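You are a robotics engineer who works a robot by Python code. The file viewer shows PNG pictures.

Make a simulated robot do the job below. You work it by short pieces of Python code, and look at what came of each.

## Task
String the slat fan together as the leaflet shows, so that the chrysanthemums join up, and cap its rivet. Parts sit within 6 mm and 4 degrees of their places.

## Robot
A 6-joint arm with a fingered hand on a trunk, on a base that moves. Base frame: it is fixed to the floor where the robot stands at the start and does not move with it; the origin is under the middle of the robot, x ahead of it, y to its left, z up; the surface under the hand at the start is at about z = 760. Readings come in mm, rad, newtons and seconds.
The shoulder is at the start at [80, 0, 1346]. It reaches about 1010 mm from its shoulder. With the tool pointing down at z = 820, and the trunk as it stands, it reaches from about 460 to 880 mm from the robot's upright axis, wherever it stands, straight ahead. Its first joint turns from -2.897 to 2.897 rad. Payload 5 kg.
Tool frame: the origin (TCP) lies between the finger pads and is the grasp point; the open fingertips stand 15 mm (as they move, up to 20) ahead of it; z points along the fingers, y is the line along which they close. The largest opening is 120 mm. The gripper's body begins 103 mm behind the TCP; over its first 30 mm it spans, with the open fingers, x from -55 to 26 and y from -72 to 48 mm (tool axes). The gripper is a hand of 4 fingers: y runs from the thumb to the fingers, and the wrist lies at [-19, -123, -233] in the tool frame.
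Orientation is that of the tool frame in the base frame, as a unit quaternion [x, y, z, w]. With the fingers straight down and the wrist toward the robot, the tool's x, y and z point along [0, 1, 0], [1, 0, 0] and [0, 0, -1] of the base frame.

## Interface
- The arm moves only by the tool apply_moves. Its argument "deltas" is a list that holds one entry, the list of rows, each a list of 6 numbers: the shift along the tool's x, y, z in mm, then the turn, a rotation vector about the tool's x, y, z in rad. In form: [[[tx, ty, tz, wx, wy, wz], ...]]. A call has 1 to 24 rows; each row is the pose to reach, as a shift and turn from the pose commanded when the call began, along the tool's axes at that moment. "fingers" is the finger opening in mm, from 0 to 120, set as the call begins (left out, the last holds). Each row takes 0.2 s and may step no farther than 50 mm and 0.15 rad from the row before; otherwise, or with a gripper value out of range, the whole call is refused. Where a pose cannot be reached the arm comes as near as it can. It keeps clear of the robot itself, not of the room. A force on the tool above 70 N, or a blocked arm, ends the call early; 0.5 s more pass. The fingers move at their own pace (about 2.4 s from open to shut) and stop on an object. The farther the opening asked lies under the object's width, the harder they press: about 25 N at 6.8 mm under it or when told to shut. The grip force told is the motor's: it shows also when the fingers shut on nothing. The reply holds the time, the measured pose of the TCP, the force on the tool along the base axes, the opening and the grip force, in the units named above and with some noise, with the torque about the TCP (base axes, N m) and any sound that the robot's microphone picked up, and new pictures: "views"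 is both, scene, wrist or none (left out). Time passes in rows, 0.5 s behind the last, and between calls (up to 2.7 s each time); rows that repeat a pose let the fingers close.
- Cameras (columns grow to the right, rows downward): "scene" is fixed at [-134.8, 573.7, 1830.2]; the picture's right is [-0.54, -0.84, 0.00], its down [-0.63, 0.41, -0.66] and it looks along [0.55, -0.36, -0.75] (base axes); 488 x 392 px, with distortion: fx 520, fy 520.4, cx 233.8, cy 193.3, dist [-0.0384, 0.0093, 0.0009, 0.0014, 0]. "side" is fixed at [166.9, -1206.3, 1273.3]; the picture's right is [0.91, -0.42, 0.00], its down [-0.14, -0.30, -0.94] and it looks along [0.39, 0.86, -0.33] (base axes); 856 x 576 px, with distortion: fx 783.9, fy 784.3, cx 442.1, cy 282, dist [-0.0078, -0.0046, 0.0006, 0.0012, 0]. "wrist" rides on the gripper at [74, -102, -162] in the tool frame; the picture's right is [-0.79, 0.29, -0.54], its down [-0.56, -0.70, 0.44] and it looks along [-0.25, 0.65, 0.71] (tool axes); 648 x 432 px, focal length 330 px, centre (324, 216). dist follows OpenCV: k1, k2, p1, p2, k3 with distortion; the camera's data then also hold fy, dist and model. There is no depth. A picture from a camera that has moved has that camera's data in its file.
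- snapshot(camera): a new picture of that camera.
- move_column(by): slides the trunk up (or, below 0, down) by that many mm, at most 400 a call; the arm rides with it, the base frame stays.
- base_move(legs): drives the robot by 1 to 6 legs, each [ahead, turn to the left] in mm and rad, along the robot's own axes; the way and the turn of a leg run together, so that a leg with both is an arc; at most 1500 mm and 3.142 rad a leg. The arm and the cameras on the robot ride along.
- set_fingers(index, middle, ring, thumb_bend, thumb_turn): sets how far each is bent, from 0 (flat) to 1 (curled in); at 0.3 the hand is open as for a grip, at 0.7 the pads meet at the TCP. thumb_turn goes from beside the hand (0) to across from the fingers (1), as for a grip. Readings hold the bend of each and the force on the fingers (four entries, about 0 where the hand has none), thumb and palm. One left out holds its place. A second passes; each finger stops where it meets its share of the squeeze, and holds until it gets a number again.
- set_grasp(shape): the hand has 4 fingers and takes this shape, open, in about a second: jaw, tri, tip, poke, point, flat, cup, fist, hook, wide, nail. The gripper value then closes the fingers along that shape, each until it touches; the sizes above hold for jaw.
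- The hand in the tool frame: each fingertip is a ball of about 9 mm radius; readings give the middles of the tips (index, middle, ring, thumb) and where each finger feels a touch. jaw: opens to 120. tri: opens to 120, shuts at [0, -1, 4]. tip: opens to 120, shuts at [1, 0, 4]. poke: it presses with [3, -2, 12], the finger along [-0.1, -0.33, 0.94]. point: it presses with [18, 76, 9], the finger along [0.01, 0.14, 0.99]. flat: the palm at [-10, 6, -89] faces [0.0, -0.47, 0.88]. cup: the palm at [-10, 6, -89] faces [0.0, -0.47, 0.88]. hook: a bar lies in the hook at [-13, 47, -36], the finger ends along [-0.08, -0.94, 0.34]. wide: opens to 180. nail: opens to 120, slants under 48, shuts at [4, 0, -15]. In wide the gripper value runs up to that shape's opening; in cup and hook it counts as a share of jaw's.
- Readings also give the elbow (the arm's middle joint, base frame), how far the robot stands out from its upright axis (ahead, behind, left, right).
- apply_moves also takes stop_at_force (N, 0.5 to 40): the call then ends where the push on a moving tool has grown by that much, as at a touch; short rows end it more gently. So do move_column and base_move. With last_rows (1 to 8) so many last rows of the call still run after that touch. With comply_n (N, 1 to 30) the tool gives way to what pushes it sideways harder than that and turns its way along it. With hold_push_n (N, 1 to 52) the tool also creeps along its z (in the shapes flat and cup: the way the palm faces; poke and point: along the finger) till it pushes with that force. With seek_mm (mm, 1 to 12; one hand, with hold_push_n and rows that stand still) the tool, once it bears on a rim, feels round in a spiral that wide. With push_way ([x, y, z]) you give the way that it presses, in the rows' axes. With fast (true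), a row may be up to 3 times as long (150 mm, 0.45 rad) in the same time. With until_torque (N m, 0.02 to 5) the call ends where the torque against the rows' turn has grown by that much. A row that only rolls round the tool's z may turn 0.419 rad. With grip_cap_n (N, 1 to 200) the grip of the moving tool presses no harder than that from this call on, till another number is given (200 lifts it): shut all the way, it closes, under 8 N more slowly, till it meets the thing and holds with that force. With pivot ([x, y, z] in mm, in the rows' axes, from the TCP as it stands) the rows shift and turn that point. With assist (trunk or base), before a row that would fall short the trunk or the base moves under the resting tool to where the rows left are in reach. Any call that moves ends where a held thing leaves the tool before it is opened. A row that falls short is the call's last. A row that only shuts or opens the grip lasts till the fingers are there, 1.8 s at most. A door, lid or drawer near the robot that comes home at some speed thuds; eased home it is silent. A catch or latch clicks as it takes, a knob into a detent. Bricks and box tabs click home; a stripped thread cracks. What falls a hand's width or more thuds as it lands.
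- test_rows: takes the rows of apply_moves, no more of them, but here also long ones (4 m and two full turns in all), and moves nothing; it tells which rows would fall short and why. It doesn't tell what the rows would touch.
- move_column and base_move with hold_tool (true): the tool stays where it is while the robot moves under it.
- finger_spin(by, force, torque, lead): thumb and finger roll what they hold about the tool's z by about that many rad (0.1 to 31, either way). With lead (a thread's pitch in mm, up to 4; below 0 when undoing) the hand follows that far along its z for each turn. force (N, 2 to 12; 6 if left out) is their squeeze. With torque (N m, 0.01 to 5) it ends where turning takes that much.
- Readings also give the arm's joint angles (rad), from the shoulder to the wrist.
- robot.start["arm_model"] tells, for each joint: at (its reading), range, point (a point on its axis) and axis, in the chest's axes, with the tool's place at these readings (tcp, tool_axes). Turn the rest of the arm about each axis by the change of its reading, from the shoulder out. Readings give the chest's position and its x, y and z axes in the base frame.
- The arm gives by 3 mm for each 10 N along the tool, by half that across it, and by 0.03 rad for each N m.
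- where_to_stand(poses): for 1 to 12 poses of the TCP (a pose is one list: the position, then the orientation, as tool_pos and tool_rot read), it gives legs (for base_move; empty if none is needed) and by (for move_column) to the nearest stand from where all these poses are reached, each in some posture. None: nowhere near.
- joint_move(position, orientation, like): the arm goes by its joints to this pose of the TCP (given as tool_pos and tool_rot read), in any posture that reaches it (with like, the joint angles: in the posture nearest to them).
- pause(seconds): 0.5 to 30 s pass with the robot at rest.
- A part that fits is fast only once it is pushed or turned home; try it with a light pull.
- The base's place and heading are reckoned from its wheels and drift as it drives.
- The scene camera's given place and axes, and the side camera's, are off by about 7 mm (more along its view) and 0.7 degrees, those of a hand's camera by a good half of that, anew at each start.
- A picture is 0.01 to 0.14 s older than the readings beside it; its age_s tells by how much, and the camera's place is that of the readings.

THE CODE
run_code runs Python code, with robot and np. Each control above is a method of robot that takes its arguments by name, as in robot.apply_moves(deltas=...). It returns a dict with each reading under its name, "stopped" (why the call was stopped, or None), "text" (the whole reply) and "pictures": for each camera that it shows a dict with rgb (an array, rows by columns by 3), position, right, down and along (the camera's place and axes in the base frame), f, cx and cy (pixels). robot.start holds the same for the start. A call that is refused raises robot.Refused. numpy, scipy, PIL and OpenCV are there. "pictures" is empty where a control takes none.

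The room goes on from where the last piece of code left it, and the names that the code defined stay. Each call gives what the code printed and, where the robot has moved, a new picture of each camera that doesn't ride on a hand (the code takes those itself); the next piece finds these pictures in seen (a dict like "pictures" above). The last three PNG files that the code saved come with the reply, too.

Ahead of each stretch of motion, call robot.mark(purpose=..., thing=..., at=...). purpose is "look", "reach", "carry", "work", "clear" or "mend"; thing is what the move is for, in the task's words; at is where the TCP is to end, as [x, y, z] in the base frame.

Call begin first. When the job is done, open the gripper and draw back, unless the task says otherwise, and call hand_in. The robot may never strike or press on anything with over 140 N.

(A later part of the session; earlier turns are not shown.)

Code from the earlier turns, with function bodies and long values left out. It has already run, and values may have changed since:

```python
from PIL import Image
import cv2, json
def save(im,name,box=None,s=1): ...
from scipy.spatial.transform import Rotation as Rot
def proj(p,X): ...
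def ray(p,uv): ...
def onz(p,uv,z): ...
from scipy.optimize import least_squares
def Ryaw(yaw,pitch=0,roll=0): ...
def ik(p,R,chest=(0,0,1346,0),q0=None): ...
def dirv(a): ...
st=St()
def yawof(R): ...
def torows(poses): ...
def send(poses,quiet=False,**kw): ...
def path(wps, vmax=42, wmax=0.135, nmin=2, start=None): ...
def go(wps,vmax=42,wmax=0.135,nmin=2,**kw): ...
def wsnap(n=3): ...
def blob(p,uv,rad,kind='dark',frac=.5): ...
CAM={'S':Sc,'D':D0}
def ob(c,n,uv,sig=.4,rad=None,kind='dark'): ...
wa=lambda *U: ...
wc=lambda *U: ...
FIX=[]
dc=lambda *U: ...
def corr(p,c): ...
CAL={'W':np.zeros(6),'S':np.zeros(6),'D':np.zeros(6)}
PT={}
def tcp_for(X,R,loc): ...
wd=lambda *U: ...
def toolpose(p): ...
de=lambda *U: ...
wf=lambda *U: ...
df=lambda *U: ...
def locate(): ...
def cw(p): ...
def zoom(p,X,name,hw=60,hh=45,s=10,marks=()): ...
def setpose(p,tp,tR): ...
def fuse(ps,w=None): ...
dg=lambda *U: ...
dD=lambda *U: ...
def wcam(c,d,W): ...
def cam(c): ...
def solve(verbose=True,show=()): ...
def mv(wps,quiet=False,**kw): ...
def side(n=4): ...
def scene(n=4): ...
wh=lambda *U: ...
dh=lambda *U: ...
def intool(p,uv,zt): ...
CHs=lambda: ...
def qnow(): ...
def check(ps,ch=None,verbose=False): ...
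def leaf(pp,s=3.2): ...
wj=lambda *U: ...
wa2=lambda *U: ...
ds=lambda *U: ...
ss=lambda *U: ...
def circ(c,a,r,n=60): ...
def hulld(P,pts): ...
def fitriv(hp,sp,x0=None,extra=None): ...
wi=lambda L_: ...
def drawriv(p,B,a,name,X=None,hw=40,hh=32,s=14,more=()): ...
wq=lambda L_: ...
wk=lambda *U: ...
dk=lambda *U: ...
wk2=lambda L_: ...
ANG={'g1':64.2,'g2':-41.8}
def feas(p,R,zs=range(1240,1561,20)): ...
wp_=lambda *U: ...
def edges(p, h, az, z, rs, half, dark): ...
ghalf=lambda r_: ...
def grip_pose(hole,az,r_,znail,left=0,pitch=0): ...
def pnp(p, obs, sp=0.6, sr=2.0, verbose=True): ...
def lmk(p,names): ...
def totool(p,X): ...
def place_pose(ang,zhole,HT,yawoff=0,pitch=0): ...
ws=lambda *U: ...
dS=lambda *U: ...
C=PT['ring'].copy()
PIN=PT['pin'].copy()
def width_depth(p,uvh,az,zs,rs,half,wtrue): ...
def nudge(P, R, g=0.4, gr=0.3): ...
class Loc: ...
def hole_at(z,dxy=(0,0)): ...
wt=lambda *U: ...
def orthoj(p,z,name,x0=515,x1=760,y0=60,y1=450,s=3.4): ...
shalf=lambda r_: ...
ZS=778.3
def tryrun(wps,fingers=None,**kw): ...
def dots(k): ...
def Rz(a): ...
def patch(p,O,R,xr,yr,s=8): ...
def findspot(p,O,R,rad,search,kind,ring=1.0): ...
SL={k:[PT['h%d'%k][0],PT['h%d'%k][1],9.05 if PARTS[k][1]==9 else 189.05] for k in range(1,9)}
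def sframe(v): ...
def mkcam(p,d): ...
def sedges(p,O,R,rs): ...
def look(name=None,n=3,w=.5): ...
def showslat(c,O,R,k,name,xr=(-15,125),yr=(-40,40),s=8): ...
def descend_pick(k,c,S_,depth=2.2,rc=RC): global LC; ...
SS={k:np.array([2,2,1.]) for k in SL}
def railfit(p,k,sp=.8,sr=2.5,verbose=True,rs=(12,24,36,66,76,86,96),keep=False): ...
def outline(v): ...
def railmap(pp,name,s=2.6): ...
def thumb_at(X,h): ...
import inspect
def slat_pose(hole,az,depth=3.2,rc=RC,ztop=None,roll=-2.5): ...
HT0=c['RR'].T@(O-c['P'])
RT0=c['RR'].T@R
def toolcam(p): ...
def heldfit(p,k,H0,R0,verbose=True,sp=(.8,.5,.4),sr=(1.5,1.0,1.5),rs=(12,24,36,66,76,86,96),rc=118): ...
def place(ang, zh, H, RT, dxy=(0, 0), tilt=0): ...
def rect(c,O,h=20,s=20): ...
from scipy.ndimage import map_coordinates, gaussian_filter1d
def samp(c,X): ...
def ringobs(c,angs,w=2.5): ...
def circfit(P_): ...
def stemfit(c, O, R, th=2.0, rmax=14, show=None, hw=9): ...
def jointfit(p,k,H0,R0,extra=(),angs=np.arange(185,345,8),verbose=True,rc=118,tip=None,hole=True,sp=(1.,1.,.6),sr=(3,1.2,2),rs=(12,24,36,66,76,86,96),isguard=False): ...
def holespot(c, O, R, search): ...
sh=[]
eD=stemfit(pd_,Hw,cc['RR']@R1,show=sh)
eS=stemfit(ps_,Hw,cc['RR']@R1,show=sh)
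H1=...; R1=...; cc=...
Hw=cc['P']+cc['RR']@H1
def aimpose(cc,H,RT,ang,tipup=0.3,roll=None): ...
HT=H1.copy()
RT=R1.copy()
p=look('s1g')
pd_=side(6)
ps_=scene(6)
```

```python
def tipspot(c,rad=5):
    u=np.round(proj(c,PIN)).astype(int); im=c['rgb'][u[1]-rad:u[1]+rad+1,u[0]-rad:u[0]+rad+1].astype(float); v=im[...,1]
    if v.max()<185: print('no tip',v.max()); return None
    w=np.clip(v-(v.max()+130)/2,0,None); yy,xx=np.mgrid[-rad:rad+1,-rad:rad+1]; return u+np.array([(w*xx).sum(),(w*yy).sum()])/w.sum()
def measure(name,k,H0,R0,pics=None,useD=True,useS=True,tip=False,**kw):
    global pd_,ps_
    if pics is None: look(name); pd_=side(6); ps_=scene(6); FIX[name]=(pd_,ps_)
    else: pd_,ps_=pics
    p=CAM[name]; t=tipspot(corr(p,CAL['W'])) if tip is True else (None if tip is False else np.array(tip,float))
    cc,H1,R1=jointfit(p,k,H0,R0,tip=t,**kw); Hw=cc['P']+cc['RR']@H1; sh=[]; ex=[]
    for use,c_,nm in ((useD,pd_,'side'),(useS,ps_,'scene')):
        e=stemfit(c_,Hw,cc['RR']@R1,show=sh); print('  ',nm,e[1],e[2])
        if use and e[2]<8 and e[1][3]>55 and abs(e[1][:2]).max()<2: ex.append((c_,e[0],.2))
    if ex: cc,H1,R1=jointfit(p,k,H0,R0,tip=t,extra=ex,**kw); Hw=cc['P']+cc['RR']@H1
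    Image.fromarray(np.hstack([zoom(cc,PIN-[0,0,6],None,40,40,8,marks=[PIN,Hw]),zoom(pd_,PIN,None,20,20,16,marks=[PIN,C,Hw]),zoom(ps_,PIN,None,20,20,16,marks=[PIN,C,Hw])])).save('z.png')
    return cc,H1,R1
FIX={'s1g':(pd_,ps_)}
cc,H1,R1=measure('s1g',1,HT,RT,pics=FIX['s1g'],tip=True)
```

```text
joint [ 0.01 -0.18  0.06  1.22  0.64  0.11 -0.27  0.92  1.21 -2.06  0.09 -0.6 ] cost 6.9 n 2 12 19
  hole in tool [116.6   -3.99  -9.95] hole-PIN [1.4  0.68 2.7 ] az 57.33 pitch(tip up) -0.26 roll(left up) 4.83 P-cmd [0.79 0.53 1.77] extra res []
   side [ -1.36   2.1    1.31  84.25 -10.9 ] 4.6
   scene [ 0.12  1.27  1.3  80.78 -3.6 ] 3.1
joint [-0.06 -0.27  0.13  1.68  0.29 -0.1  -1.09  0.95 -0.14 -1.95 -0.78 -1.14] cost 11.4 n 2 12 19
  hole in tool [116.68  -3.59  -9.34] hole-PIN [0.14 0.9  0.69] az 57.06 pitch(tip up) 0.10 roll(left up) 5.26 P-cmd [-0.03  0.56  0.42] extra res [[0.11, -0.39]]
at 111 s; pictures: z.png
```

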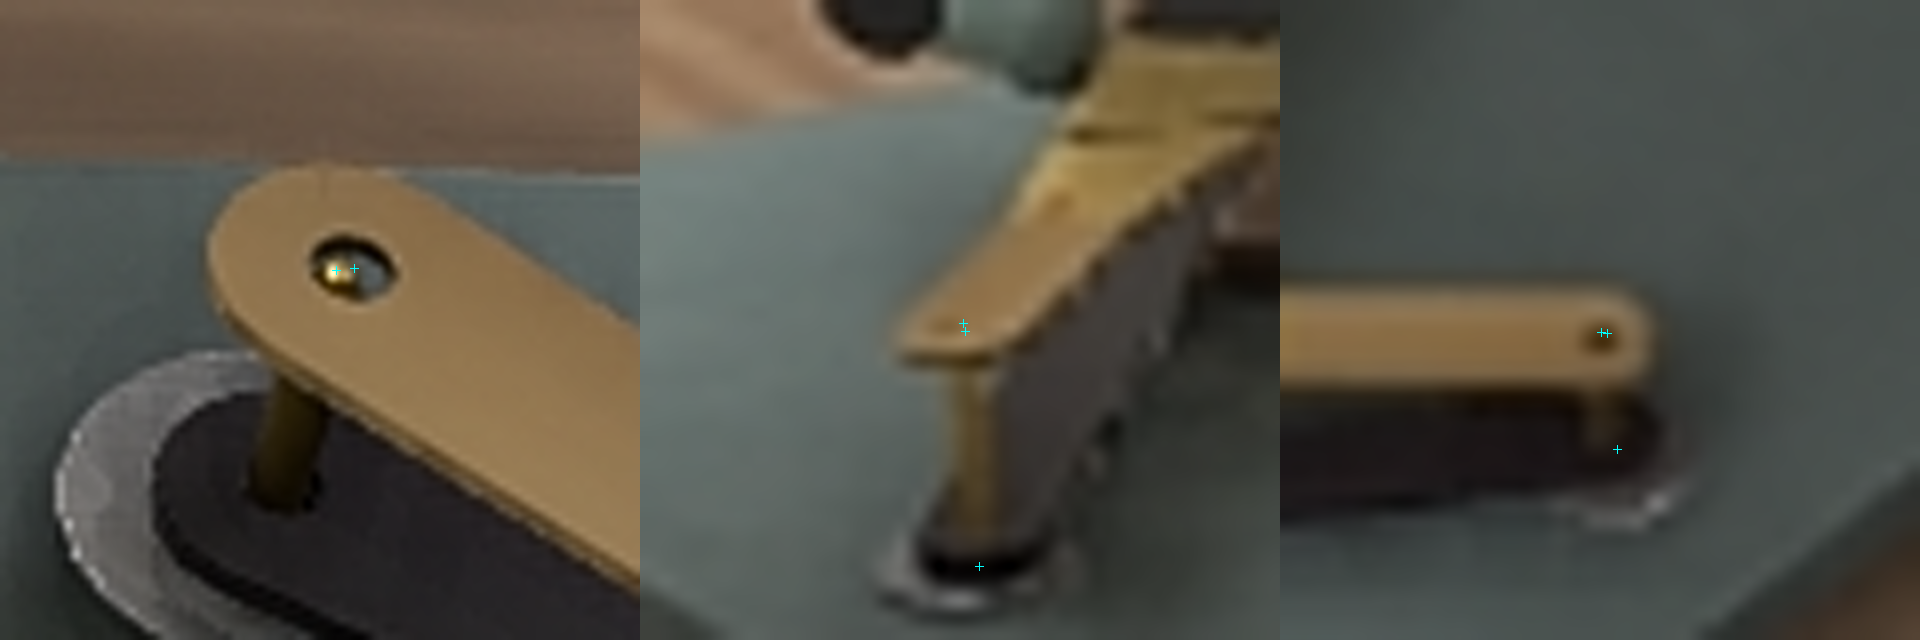

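```python
src=inspect.getsource(measure).replace("abs(e[1][:2]).max()<2","abs(e[1][:2]).max()<3").replace("ex.append((c_,e[0],.2))","ex.append((c_,e[0],.15))"); exec(src)
cc,H1,R1=measure('s1g',1,HT,RT,pics=FIX['s1g'],tip=True)
Image.fromarray(np.hstack([zoom(FIX['s1g'][0],PIN-[0,0,8],None,14,14,32,marks=[PIN,C,PIN-[0,0,10],PIN-[0,0,20]]),zoom(FIX['s1g'][1],PIN-[0,0,8],None,14,14,32,marks=[PIN,C,PIN-[0,0,10],PIN-[0,0,20]])])).save('z2.png')
```

```text
joint [ 0.01 -0.18  0.06  1.22  0.64  0.11 -0.27  0.92  1.21 -2.06  0.09 -0.6 ] cost 6.9 n 2 12 19
  hole in tool [116.6   -3.99  -9.95] hole-PIN [1.4  0.68 2.7 ] az 57.33 pitch(tip up) -0.26 roll(left up) 4.83 P-cmd [0.79 0.53 1.77] extra res []
   side [ -1.36   2.1    1.31  84.25 -10.9 ] 4.6
   scene [ 0.12  1.27  1.3  80.78 -3.6 ] 3.1
joint [ 0.05  0.07 -0.06  2.09 -0.95 -0.59 -0.72  0.91  0.52 -1.66 -0.5  -0.89] cost 13.9 n 1 12 19
  hole in tool [116.53  -2.06  -6.7 ] hole-PIN [-0.67  1.8  -1.3 ] az 56.50 pitch(tip up) 1.30 roll(left up) 5.69 P-cmd [0.34 0.52 1.09] extra res [[0.3, -0.18], [-0.0, 0.49]]
at 111 s; pictures: z.png, z2.png
```

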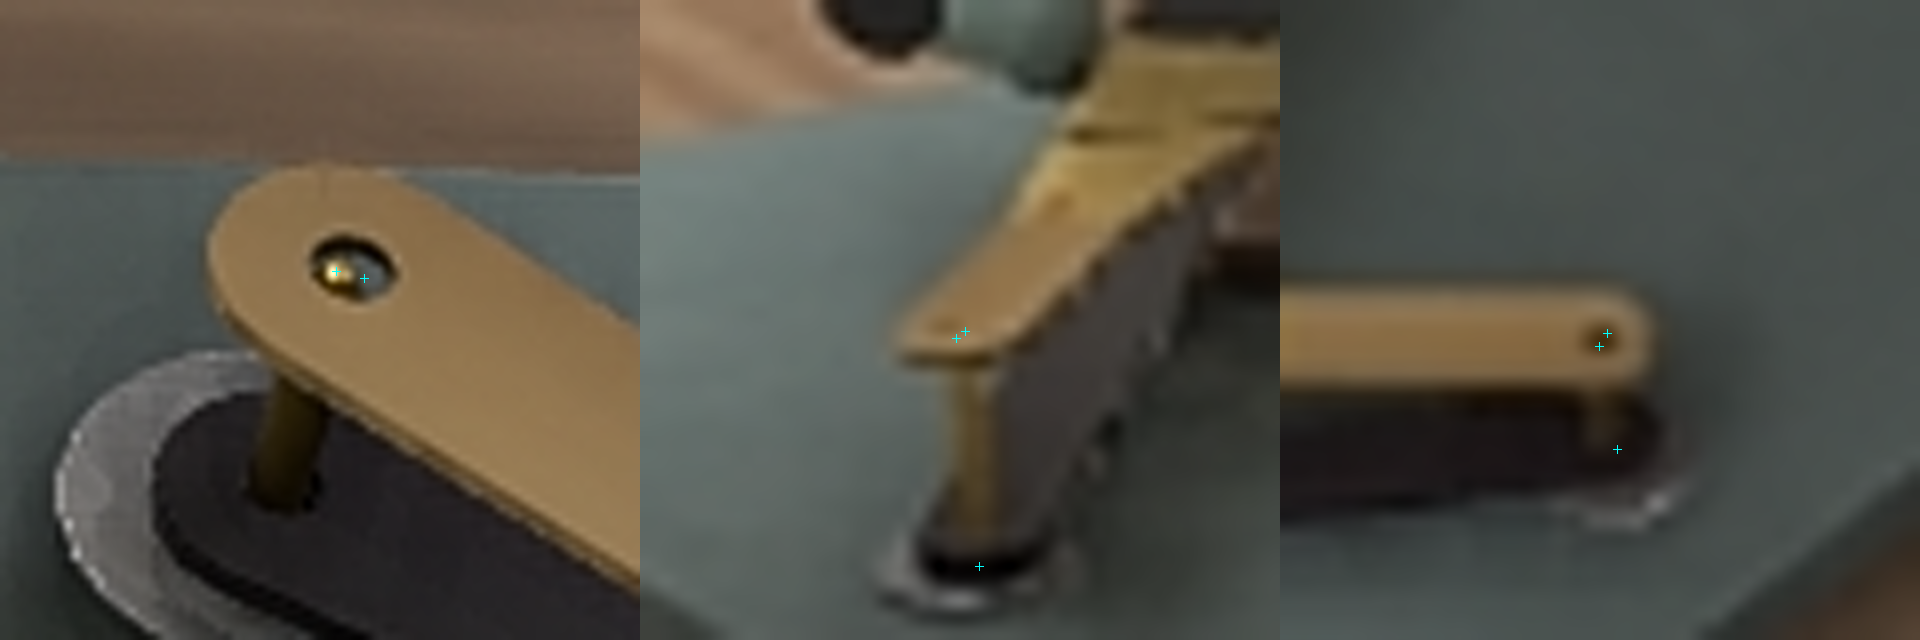

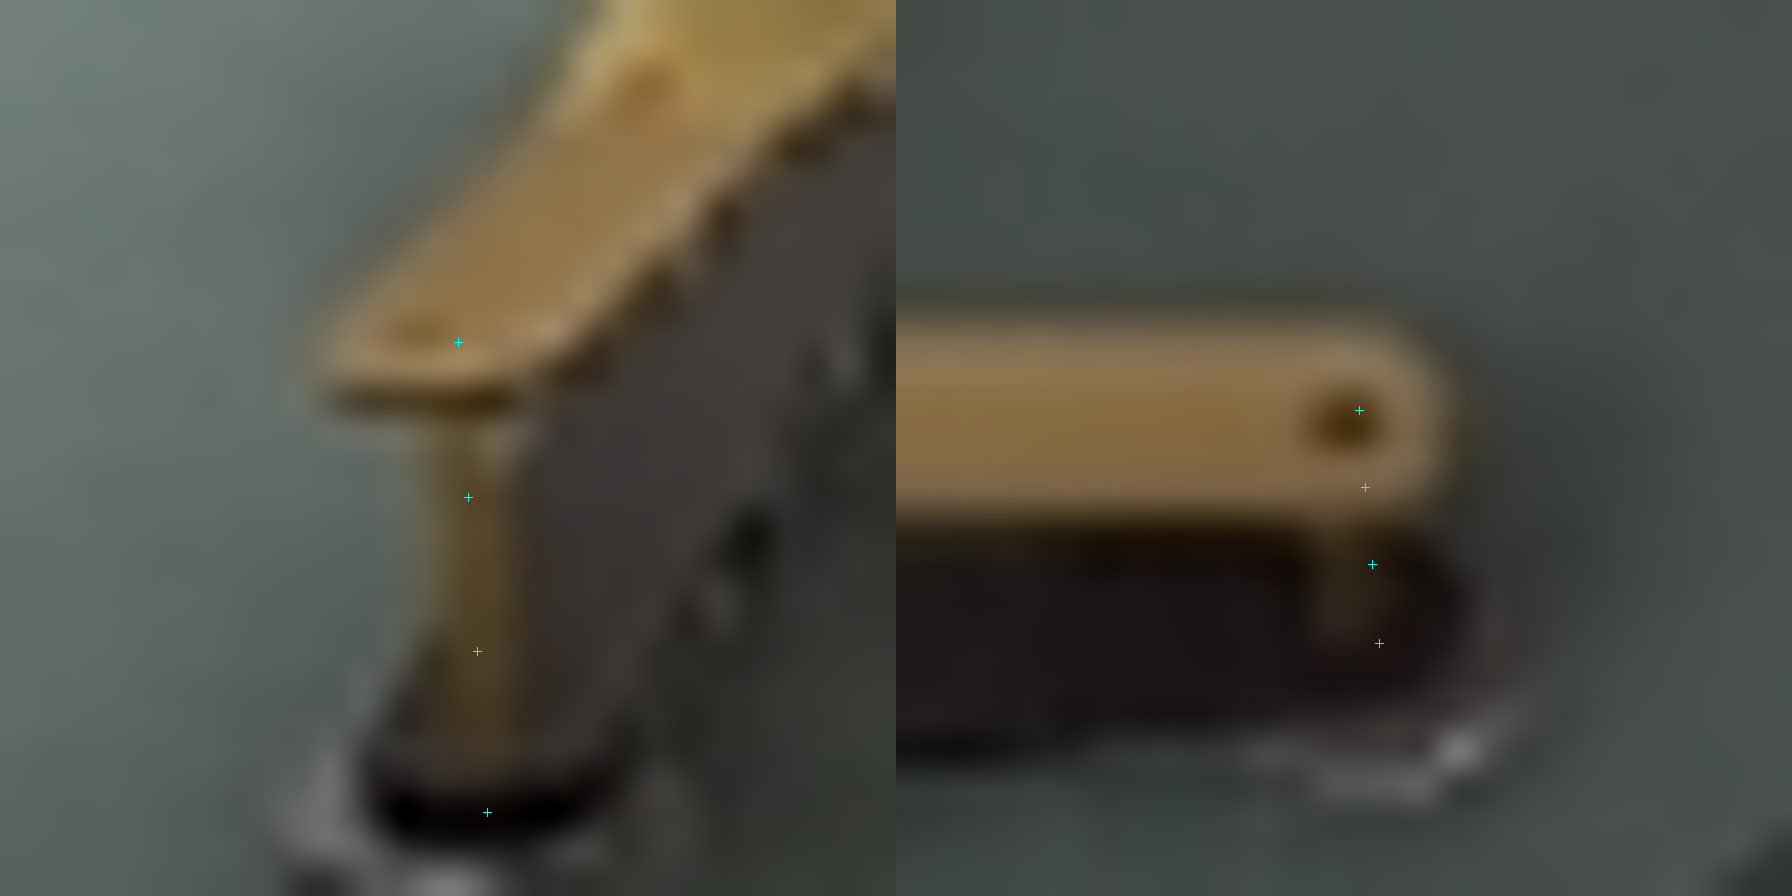

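```python
P0=st.cp.copy(); R0=st.cR.copy(); off=np.array([-0.5,1.0,-0.3]); z0=PIN[2]+off[2]
def slide(off,zend,R1=None,H=None):
    P0=st.cp.copy(); R0=st.cR.copy(); z0=PIN[2]+off[2]; d=z0-zend
    zs=[1,3.5]+list(np.linspace(3.5,d-2.5,max(2,int(np.ceil((d-6)/5.5))+1))[1:])+[d-.7,d]
    out=[]
    for i,z in enumerate(zs):
        p_=P0-np.r_[off[:2],z]; R_=R0
        if R1 is not None:
            f=min(1,z/(d-2.5)); R_=Rot.from_rotvec(f*Rot.from_matrix(R1@R0.T).as_rotvec()).as_matrix()@R0; p_=p_+R0@H-R_@H
        out.append((p_,R_))
    return out
r=send(slide(off,791.6))
p=look('s1h'); save(p['rgb'],'w.png',(60,120,420,400),4)
cc,H1,R1=jointfit(CAM['s1h'],1,HT,RT,hole=False)
```

```text
t 112.4 pos [601.9, 336.1, 784.4] yaw -122.77 z-axis [-0.0037  0.0026 -1.    ] F [-0.7, -0.6, 0.4] w 23.5 gf 5.5 ff [4.5, 0.0, 0.0, 0.0, 10.0, 0.0] stop None chestz 1405.6 q [-0.833, 0.744, 0.0, 0.599, 0.63, -1.527, -1.897]
    touch: [[-1.8, 13.8, -6.9], -, -, [1.3, -17.0, -6.7]]
    joints allow a turn about the tool's z of: [3.665, 0.0]
joint [ 0.36  0.59  0.09 -1.94  0.02 -0.62 -0.31 -0.44  0.17 -0.15  0.05 -0.03] cost 1.3 n 1 9 16
  hole in tool [116.25  -1.63  -8.82] hole-PIN [  0.17   0.91 -20.85] az 56.63 pitch(tip up) 0.44 roll(left up) 1.74 P-cmd [0.72 0.29 1.42] extra res []
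at 112 s; pictures: scene, side, w.png
```

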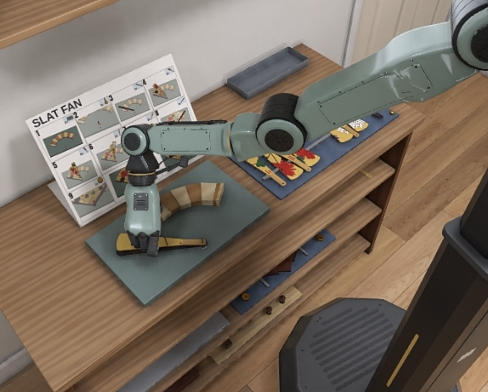

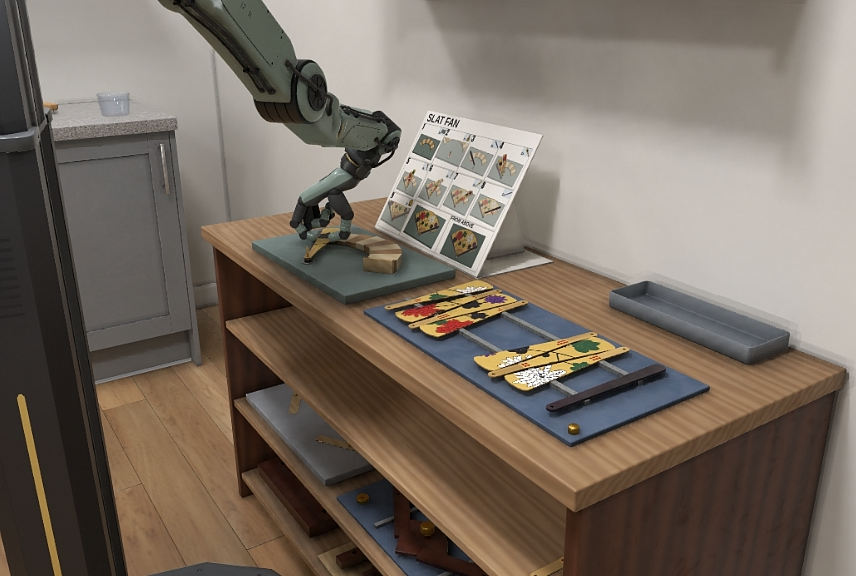

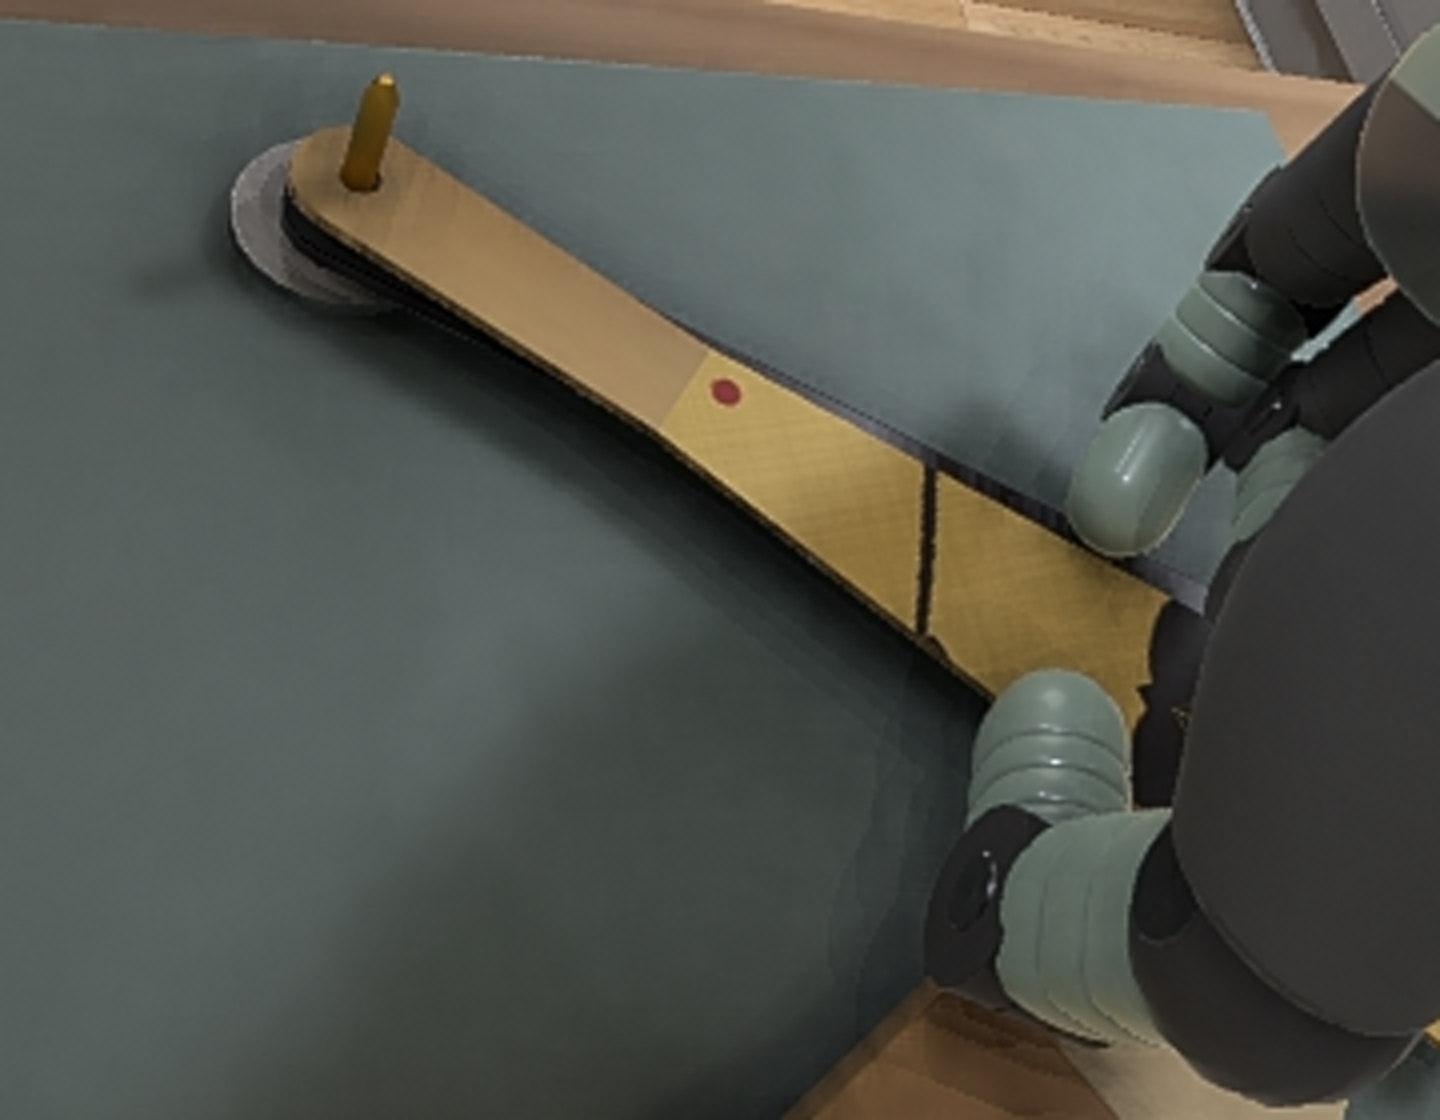

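```python
for k in sorted([k for k in PT if k[:2] in('si','so')],key=lambda s:(s[2:],s)):
    d=PT[k]-C; print(k,'r %.1f az %.1f z %.1f'%(np.hypot(*d[:2]),np.degrees(np.arctan2(d[1],d[0])),PT[k][2]))
ps_=scene(6); pd_=side(6)
save(ps_['rgb'],'z.png',(100,200,230,280),12); save(pd_['rgb'],'z2.png',(280,200,410,280),12)
```

```text
si0 r 125.4 az 68.6 z 783.2
so0 r 185.6 az 67.7 z 783.2
si1 r 124.1 az 59.4 z 786.9
so1 r 186.1 az 60.7 z 786.9
si10 r 125.6 az -46.4 z 808.6
si11 r 126.4 az -50.0 z 808.6
so11 r 186.2 az -47.7 z 808.6
si2 r 127.4 az 48.9 z 787.9
so2 r 188.4 az 49.3 z 788.0
si3 r 127.3 az 35.7 z 790.1
so3 r 186.7 az 36.3 z 790.2
si4 r 126.6 az 22.8 z 793.3
so4 r 186.3 az 23.2 z 793.3
si5 r 128.0 az 10.0 z 793.7
so5 r 187.3 az 10.4 z 793.7
si6 r 126.4 az -3.2 z 797.5
so6 r 186.8 az -2.7 z 797.5
si7 r 126.4 az -16.4 z 799.3
so7 r 186.2 az -15.9 z 799.3
si8 r 126.5 az -29.2 z 801.3
so8 r 187.1 az -28.8 z 801.3
si9 r 126.4 az -42.4 z 802.6
so9 r 186.8 az -41.9 z 802.6
at 112 s; pictures: z.png, z2.png
```

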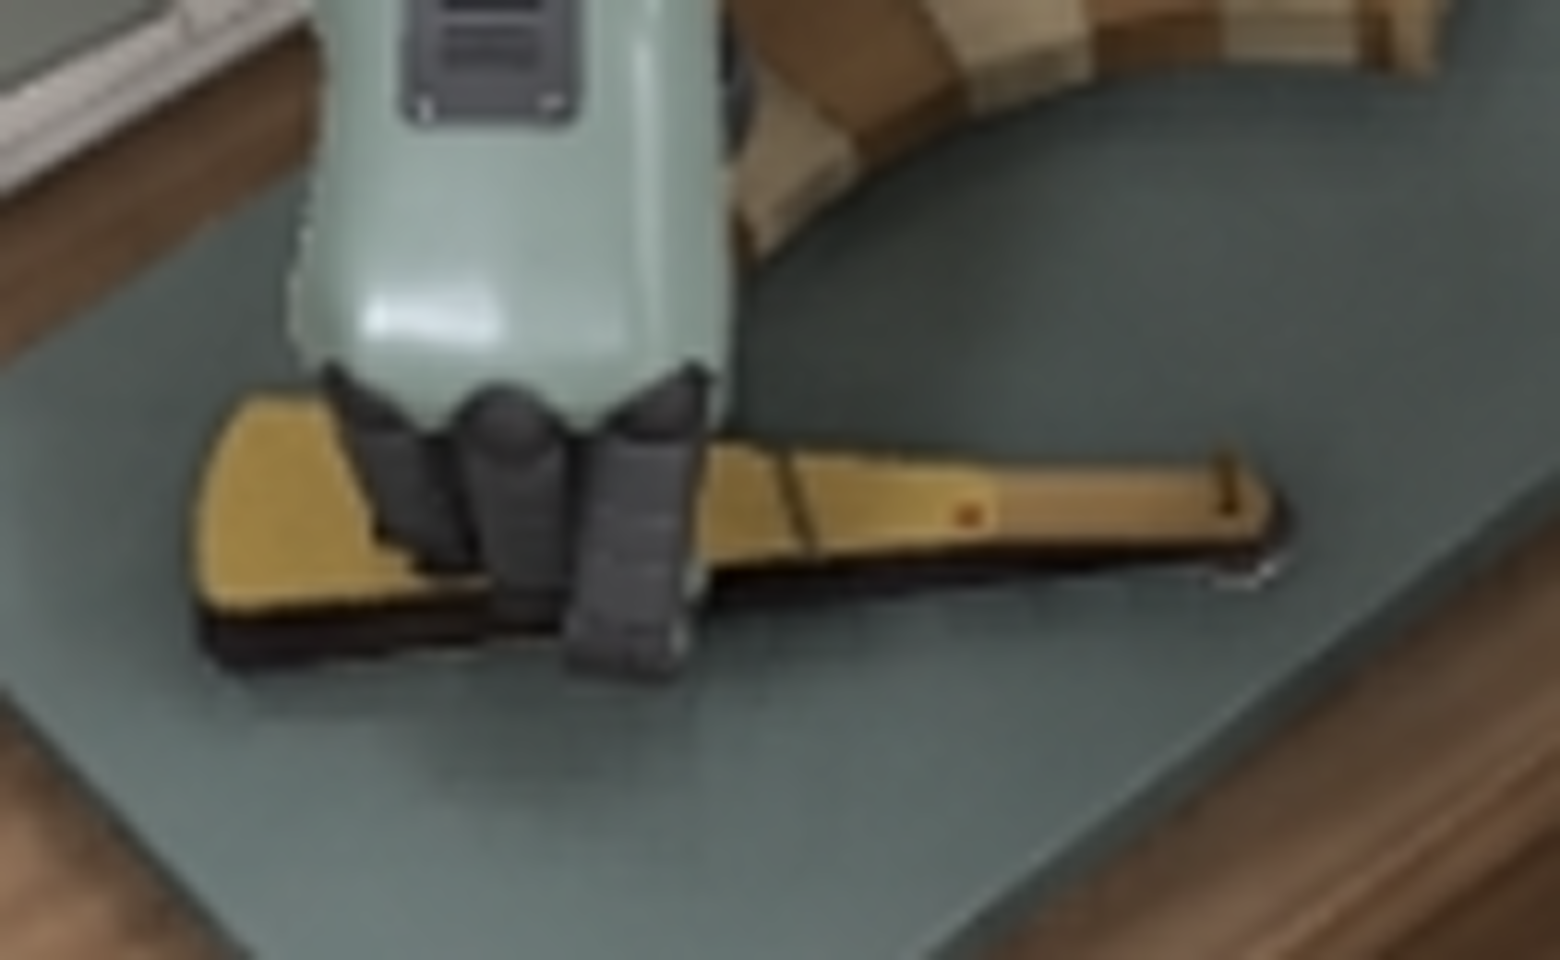

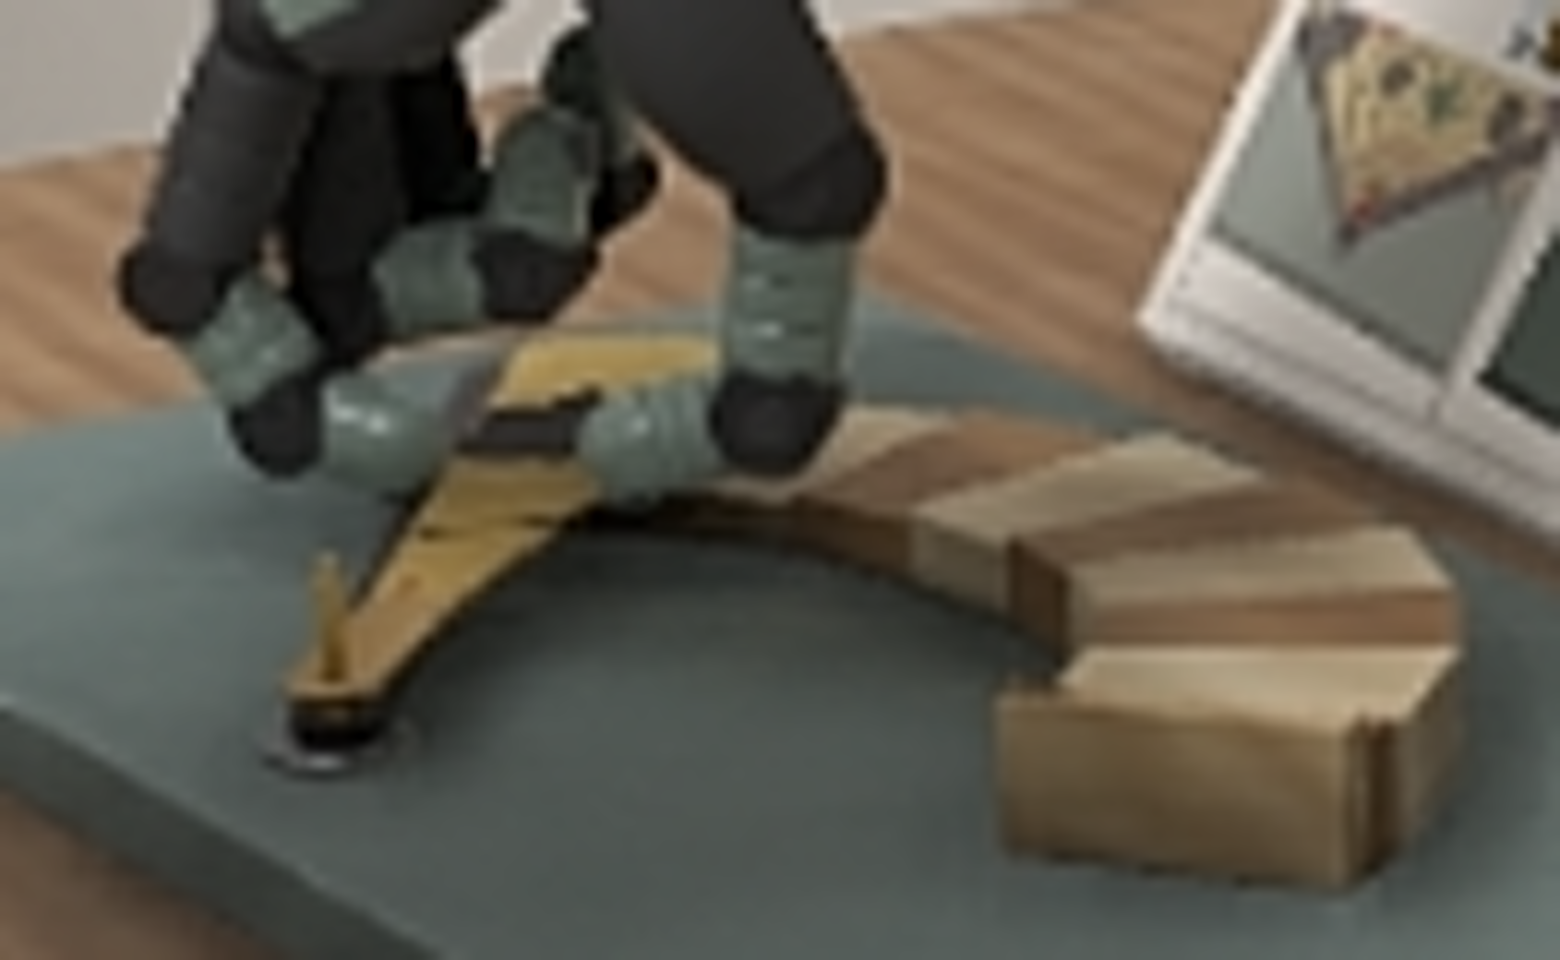

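```python
def azof(X): d=np.array(X)-C; return np.degrees(np.arctan2(d[1],d[0]))
G=cc['P']+cc['RR']@np.array([-1,-1.6,-8]); print('az by touch',azof(G), 'by fit',azof(cc['P']+cc['RR']@(H1+118*R1[:,0])))
def slatfit(c,az,z,rs,w=4,sides=(1,-1)):
    # sideways offsets of a lying slat's edges (mm) at radii rs, from red-minus-blue
    out={}
    for sg in sides:
        v=[]
        for r_ in rs:
            yy=np.arange(-w,w,.1); X=np.r_[C[:2],z]+np.array([[Rz(az)@np.array([r_+dr,sg*shalf(r_+dr)+y,0]) for y in yy] for dr in (-2,0,2)])
            s=samp(c,X).mean(0); g=-sg*gaussian_filter1d(s[:,0],5,order=1); v.append(round(float(yy[np.argmax(g)]),1))
        out[sg]=v
    return out
print(slatfit(ps_,56.8,792.5,(20,40,70,90,185,190,195,200)))
print(slatfit(cc,56.8,792.5,(20,40,70,80,90,100),w=3))
```

```text
az by touch 57.31654662429334 by fit 56.803737849526804
{1: [1.6, 1.7, 1.9, 1.4, 2.6, 2.5, 2.7, 2.7], -1: [0.0, 0.3, 1.3, 1.5, 3.2, 2.4, 1.6, 1.9]}
{1: [0.8, 0.6, 0.9, 0.8, 0.9, 0.9], -1: [0.7, 0.8, 0.8, 0.9, 1.0, 1.2]}
at 112 s; pictures: none, as the robot has not moved
```

```python
P0=st.cp.copy(); R0=st.cR.copy()
r=send([(P0+[0,0,-0.9],R0),(P0+[0,0,-1.3],R0)])
ff=r['finger forces']
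robot.mark(purpose='clear',thing='slat 1',at=(st.cp+[0,0,28]).tolist())
r=send([(st.cp,st.cR)],fingers=30)
print(r['fingertips'])
p=look('s1i'); save(p['rgb'],'w.png',(60,120,420,400),4)
```

```text
t 112.9 pos [602.2, 336.4, 783.5] yaw -122.77 z-axis [-0.0037  0.0026 -1.    ] F [-0.9, -1.3, 0.8] w 23.6 gf 5.0 ff [4.5, 0.0, 0.1, 0.0, 9.8, 0.0] stop None chestz 1405.6 q [-0.833, 0.745, 0.0, 0.59, 0.632, -1.522, -1.901]
    touch: [[-2.0, 13.9, -6.3], -, -, [0.7, -17.2, -6.4]]
    joints allow a turn about the tool's z of: [3.665, 0.0]
t 114.2 pos [602.2, 336.5, 783.4] yaw -122.87 z-axis [-0.0019  0.0035 -1.    ] F [-0.3, -0.5, 0.1] w 30.2 gf 0.0 ff [0.0, 0.0, 0.1, 0.0, 0.0, 0.0] stop None chestz 1405.6 q [-0.833, 0.744, 0.0, 0.592, 0.632, -1.522, -1.899]
    mean force: [0.23, -0.21, 0.15]
    joints allow a turn about the tool's z of: [3.665, 0.0]
[[4.3, 24.8, -14.8], [-11.1, -3.1, -56.9], [-32.6, -8.1, -66.9], [3.4, -25.6, -15.5]]
at 114 s; pictures: scene, side, w.png
```

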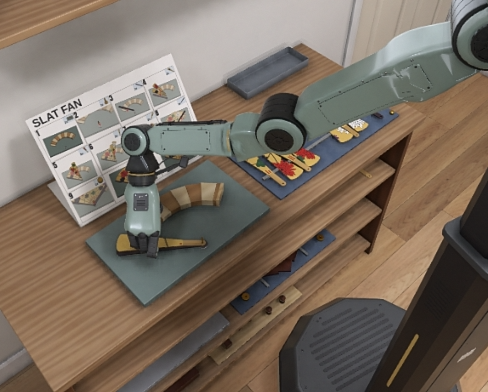

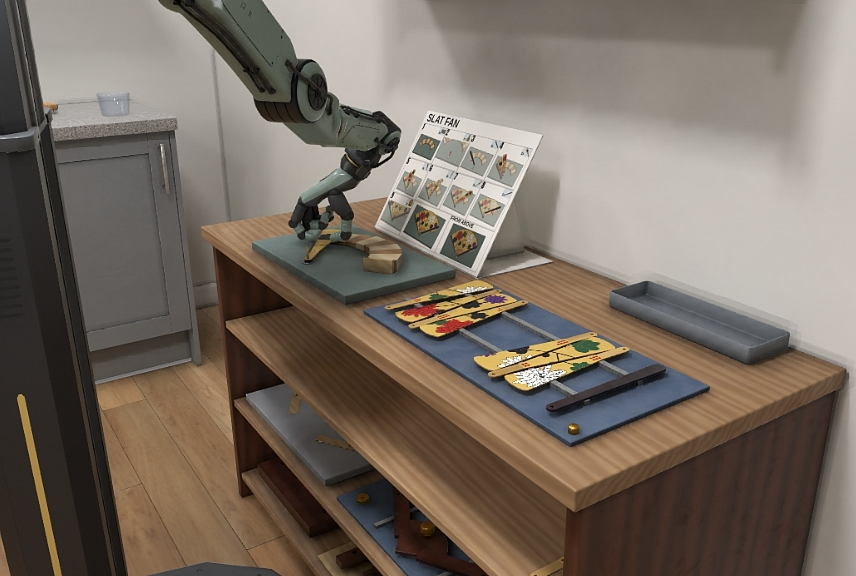

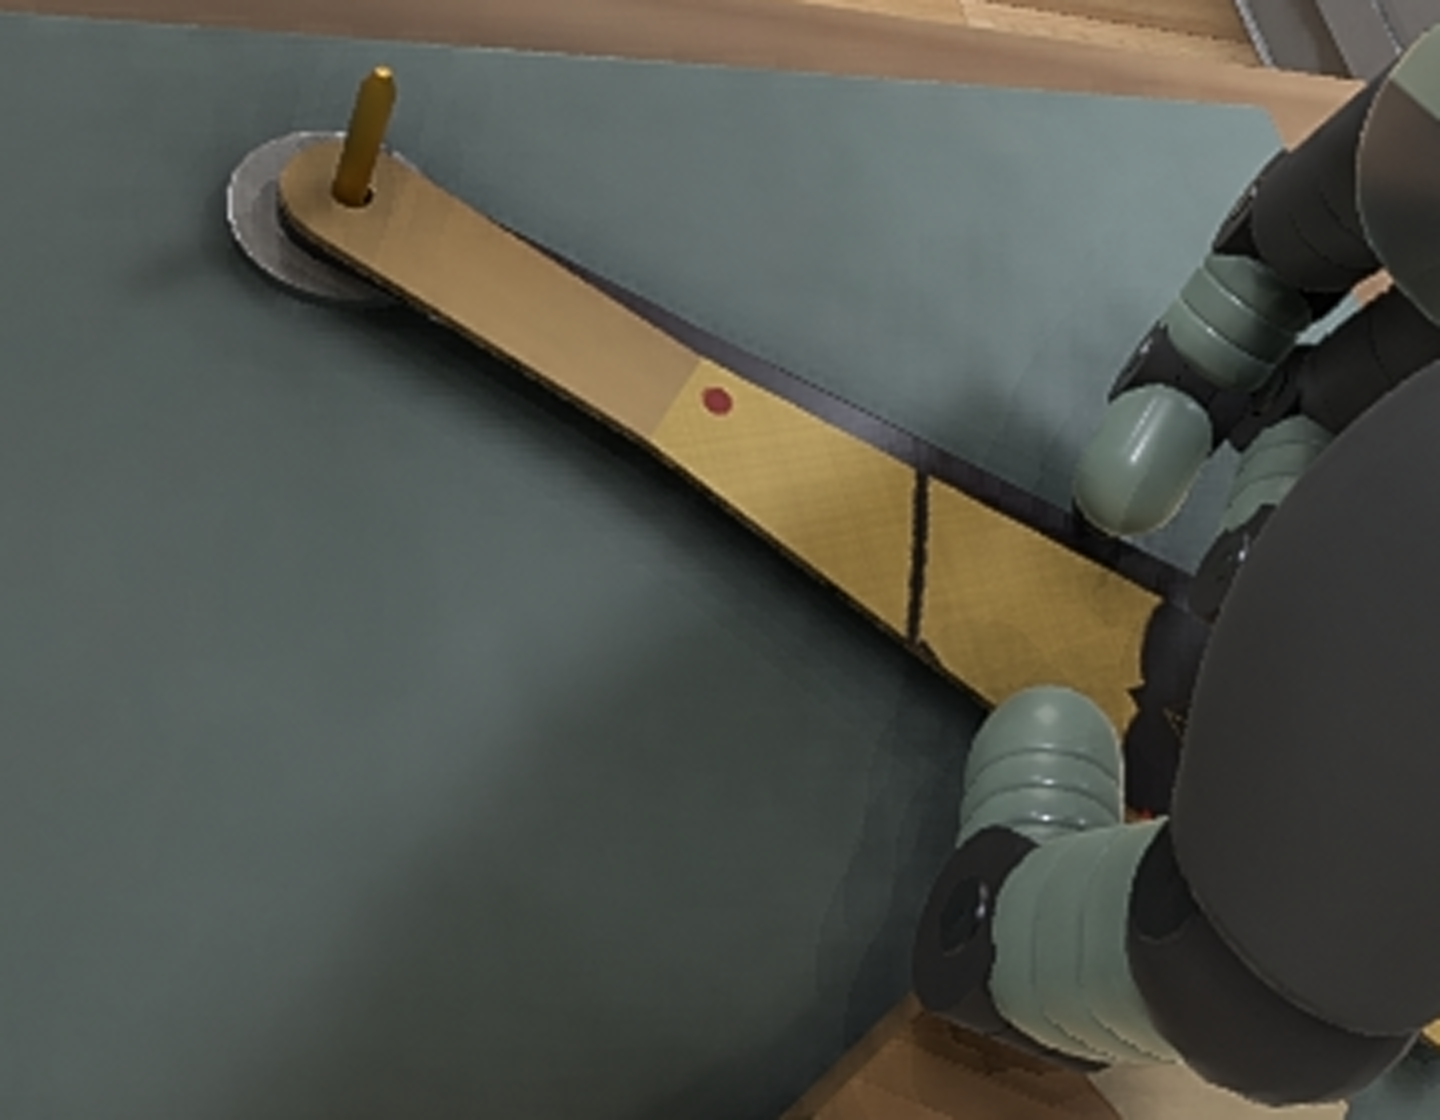

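```python
c,S_=railfit(CAM['s1c'],7,rs=(),keep=False); 
for k in (4,7,8): SL[k]=list(S_[k])
SL[3]=[817.4,-127.1,192.6]
print({k:np.round(v,1).tolist() for k,v in SL.items()}, SS)
ps_=scene(6); railmap(ps_,'rm.png')
PTIP=np.array([18,76,9.])
rail1=lambda y: 643+(-15-y)*0.1595; 
for yaw in (60,80,100,120):
    R=Ryaw(yaw,0,-3)
    for X in ([752,-371,ZS],[756,-397,ZS],[735,-300,ZS],[716,-150,ZS],[700,-80,ZS]):
        q,e=ik(np.array(X)-R@PTIP,R,CHs(),q0=np.array([0,0,1.5,0,-1,-1.5])); print(yaw,X[:2],q.round(2),round(e,1))
```

```text
railfit d [-0.16 -0.16 -0.88 -1.98 -1.35  0.24] sd [0.44 0.56 0.4 ] cost 4.1 obs {4: 4, 7: 4, 8: 9} edges 0 slat [ 845.22 -291.04  185.82] [-1.68  0.46  0.22] P-cmd [ 142.1 -576.3  -12.3] [  2.06   1.1  -47.21]
{1: [627.9, -260.2, 9.9], 2: [805.8, -58.8, 191.2], 3: [817.4, -127.1, 192.6], 4: [640.9, -346.6, 6.0], 5: [600.0, -49.4, 9.0], 6: [858.0, -357.7, 187.0], 7: [845.2, -291.0, 185.8], 8: [607.0, -140.6, 13.3]} {1: array([0.61306116, 0.6224574 , 0.18547584]), 2: array([2., 2., 1.]), 3: array([2., 2., 1.]), 4: array([2., 2., 1.]), 5: array([0.4691381 , 0.48782402, 0.15      ]), 6: array([2., 2., 1.]), 7: array([2., 2., 1.]), 8: array([0.49903859, 0.5834633 , 0.29434598])}
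60 [752, -371] [ 0.14  0.93  0.03 -0.26 -1.72 -3.  ] 85.1
60 [756, -397] [ 0.18  0.93  0.03 -0.3  -1.69 -3.  ] 87.8
60 [735, -300] [ 0.05  0.66  0.57 -0.16 -2.01 -3.  ] 84.6
60 [716, -150] [-0.2   0.16  1.49 -0.   -2.01 -3.  ] 68.1
60 [700, -80] [-0.34  0.15  1.5   0.1  -2.01 -2.86] 66.1
80 [752, -371] [ 0.06  0.87  0.03 -0.51 -1.65 -3.  ] 128.4
80 [756, -397] [ 0.1   0.87  0.03 -0.55 -1.61 -3.  ] 131.5
80 [735, -300] [-0.04  0.86  0.03 -0.4  -1.73 -3.  ] 121.2
80 [716, -150] [-0.33  0.14  1.47 -0.2  -2.01 -3.  ] 98.2
80 [700, -80] [-0.43  0.1   1.55 -0.11 -2.01 -3.  ] 81.5
100 [752, -371] [-0.    0.77  0.03 -0.81 -1.53 -3.  ] 165.5
100 [756, -397] [ 0.04  0.77  0.03 -0.86 -1.48 -3.  ] 167.8
100 [735, -300] [-0.12  0.78  0.03 -0.67 -1.64 -3.  ] 158.9
100 [716, -150] [-0.44  0.17  1.33 -0.41 -2.01 -3.  ] 145.8
100 [700, -80] [-0.56  0.09  1.49 -0.32 -2.01 -3.  ] 123.0
120 [752, -371] [-0.01  0.65  0.03 -1.2  -1.35 -3.  ] 191.8
120 [756, -397] [ 0.06  0.65  0.03 -1.28 -1.28 -3.  ] 192.2
120 [735, -300] [-0.17  0.67  0.03 -1.   -1.49 -3.  ] 189.0
120 [716, -150] [-0.47  0.73  0.03 -0.67 -1.68 -3.  ] 169.1
120 [700, -80] [-0.68  0.17  1.26 -0.53 -2.01 -3.  ] 172.4
at 114 s; pictures: rm.png
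```

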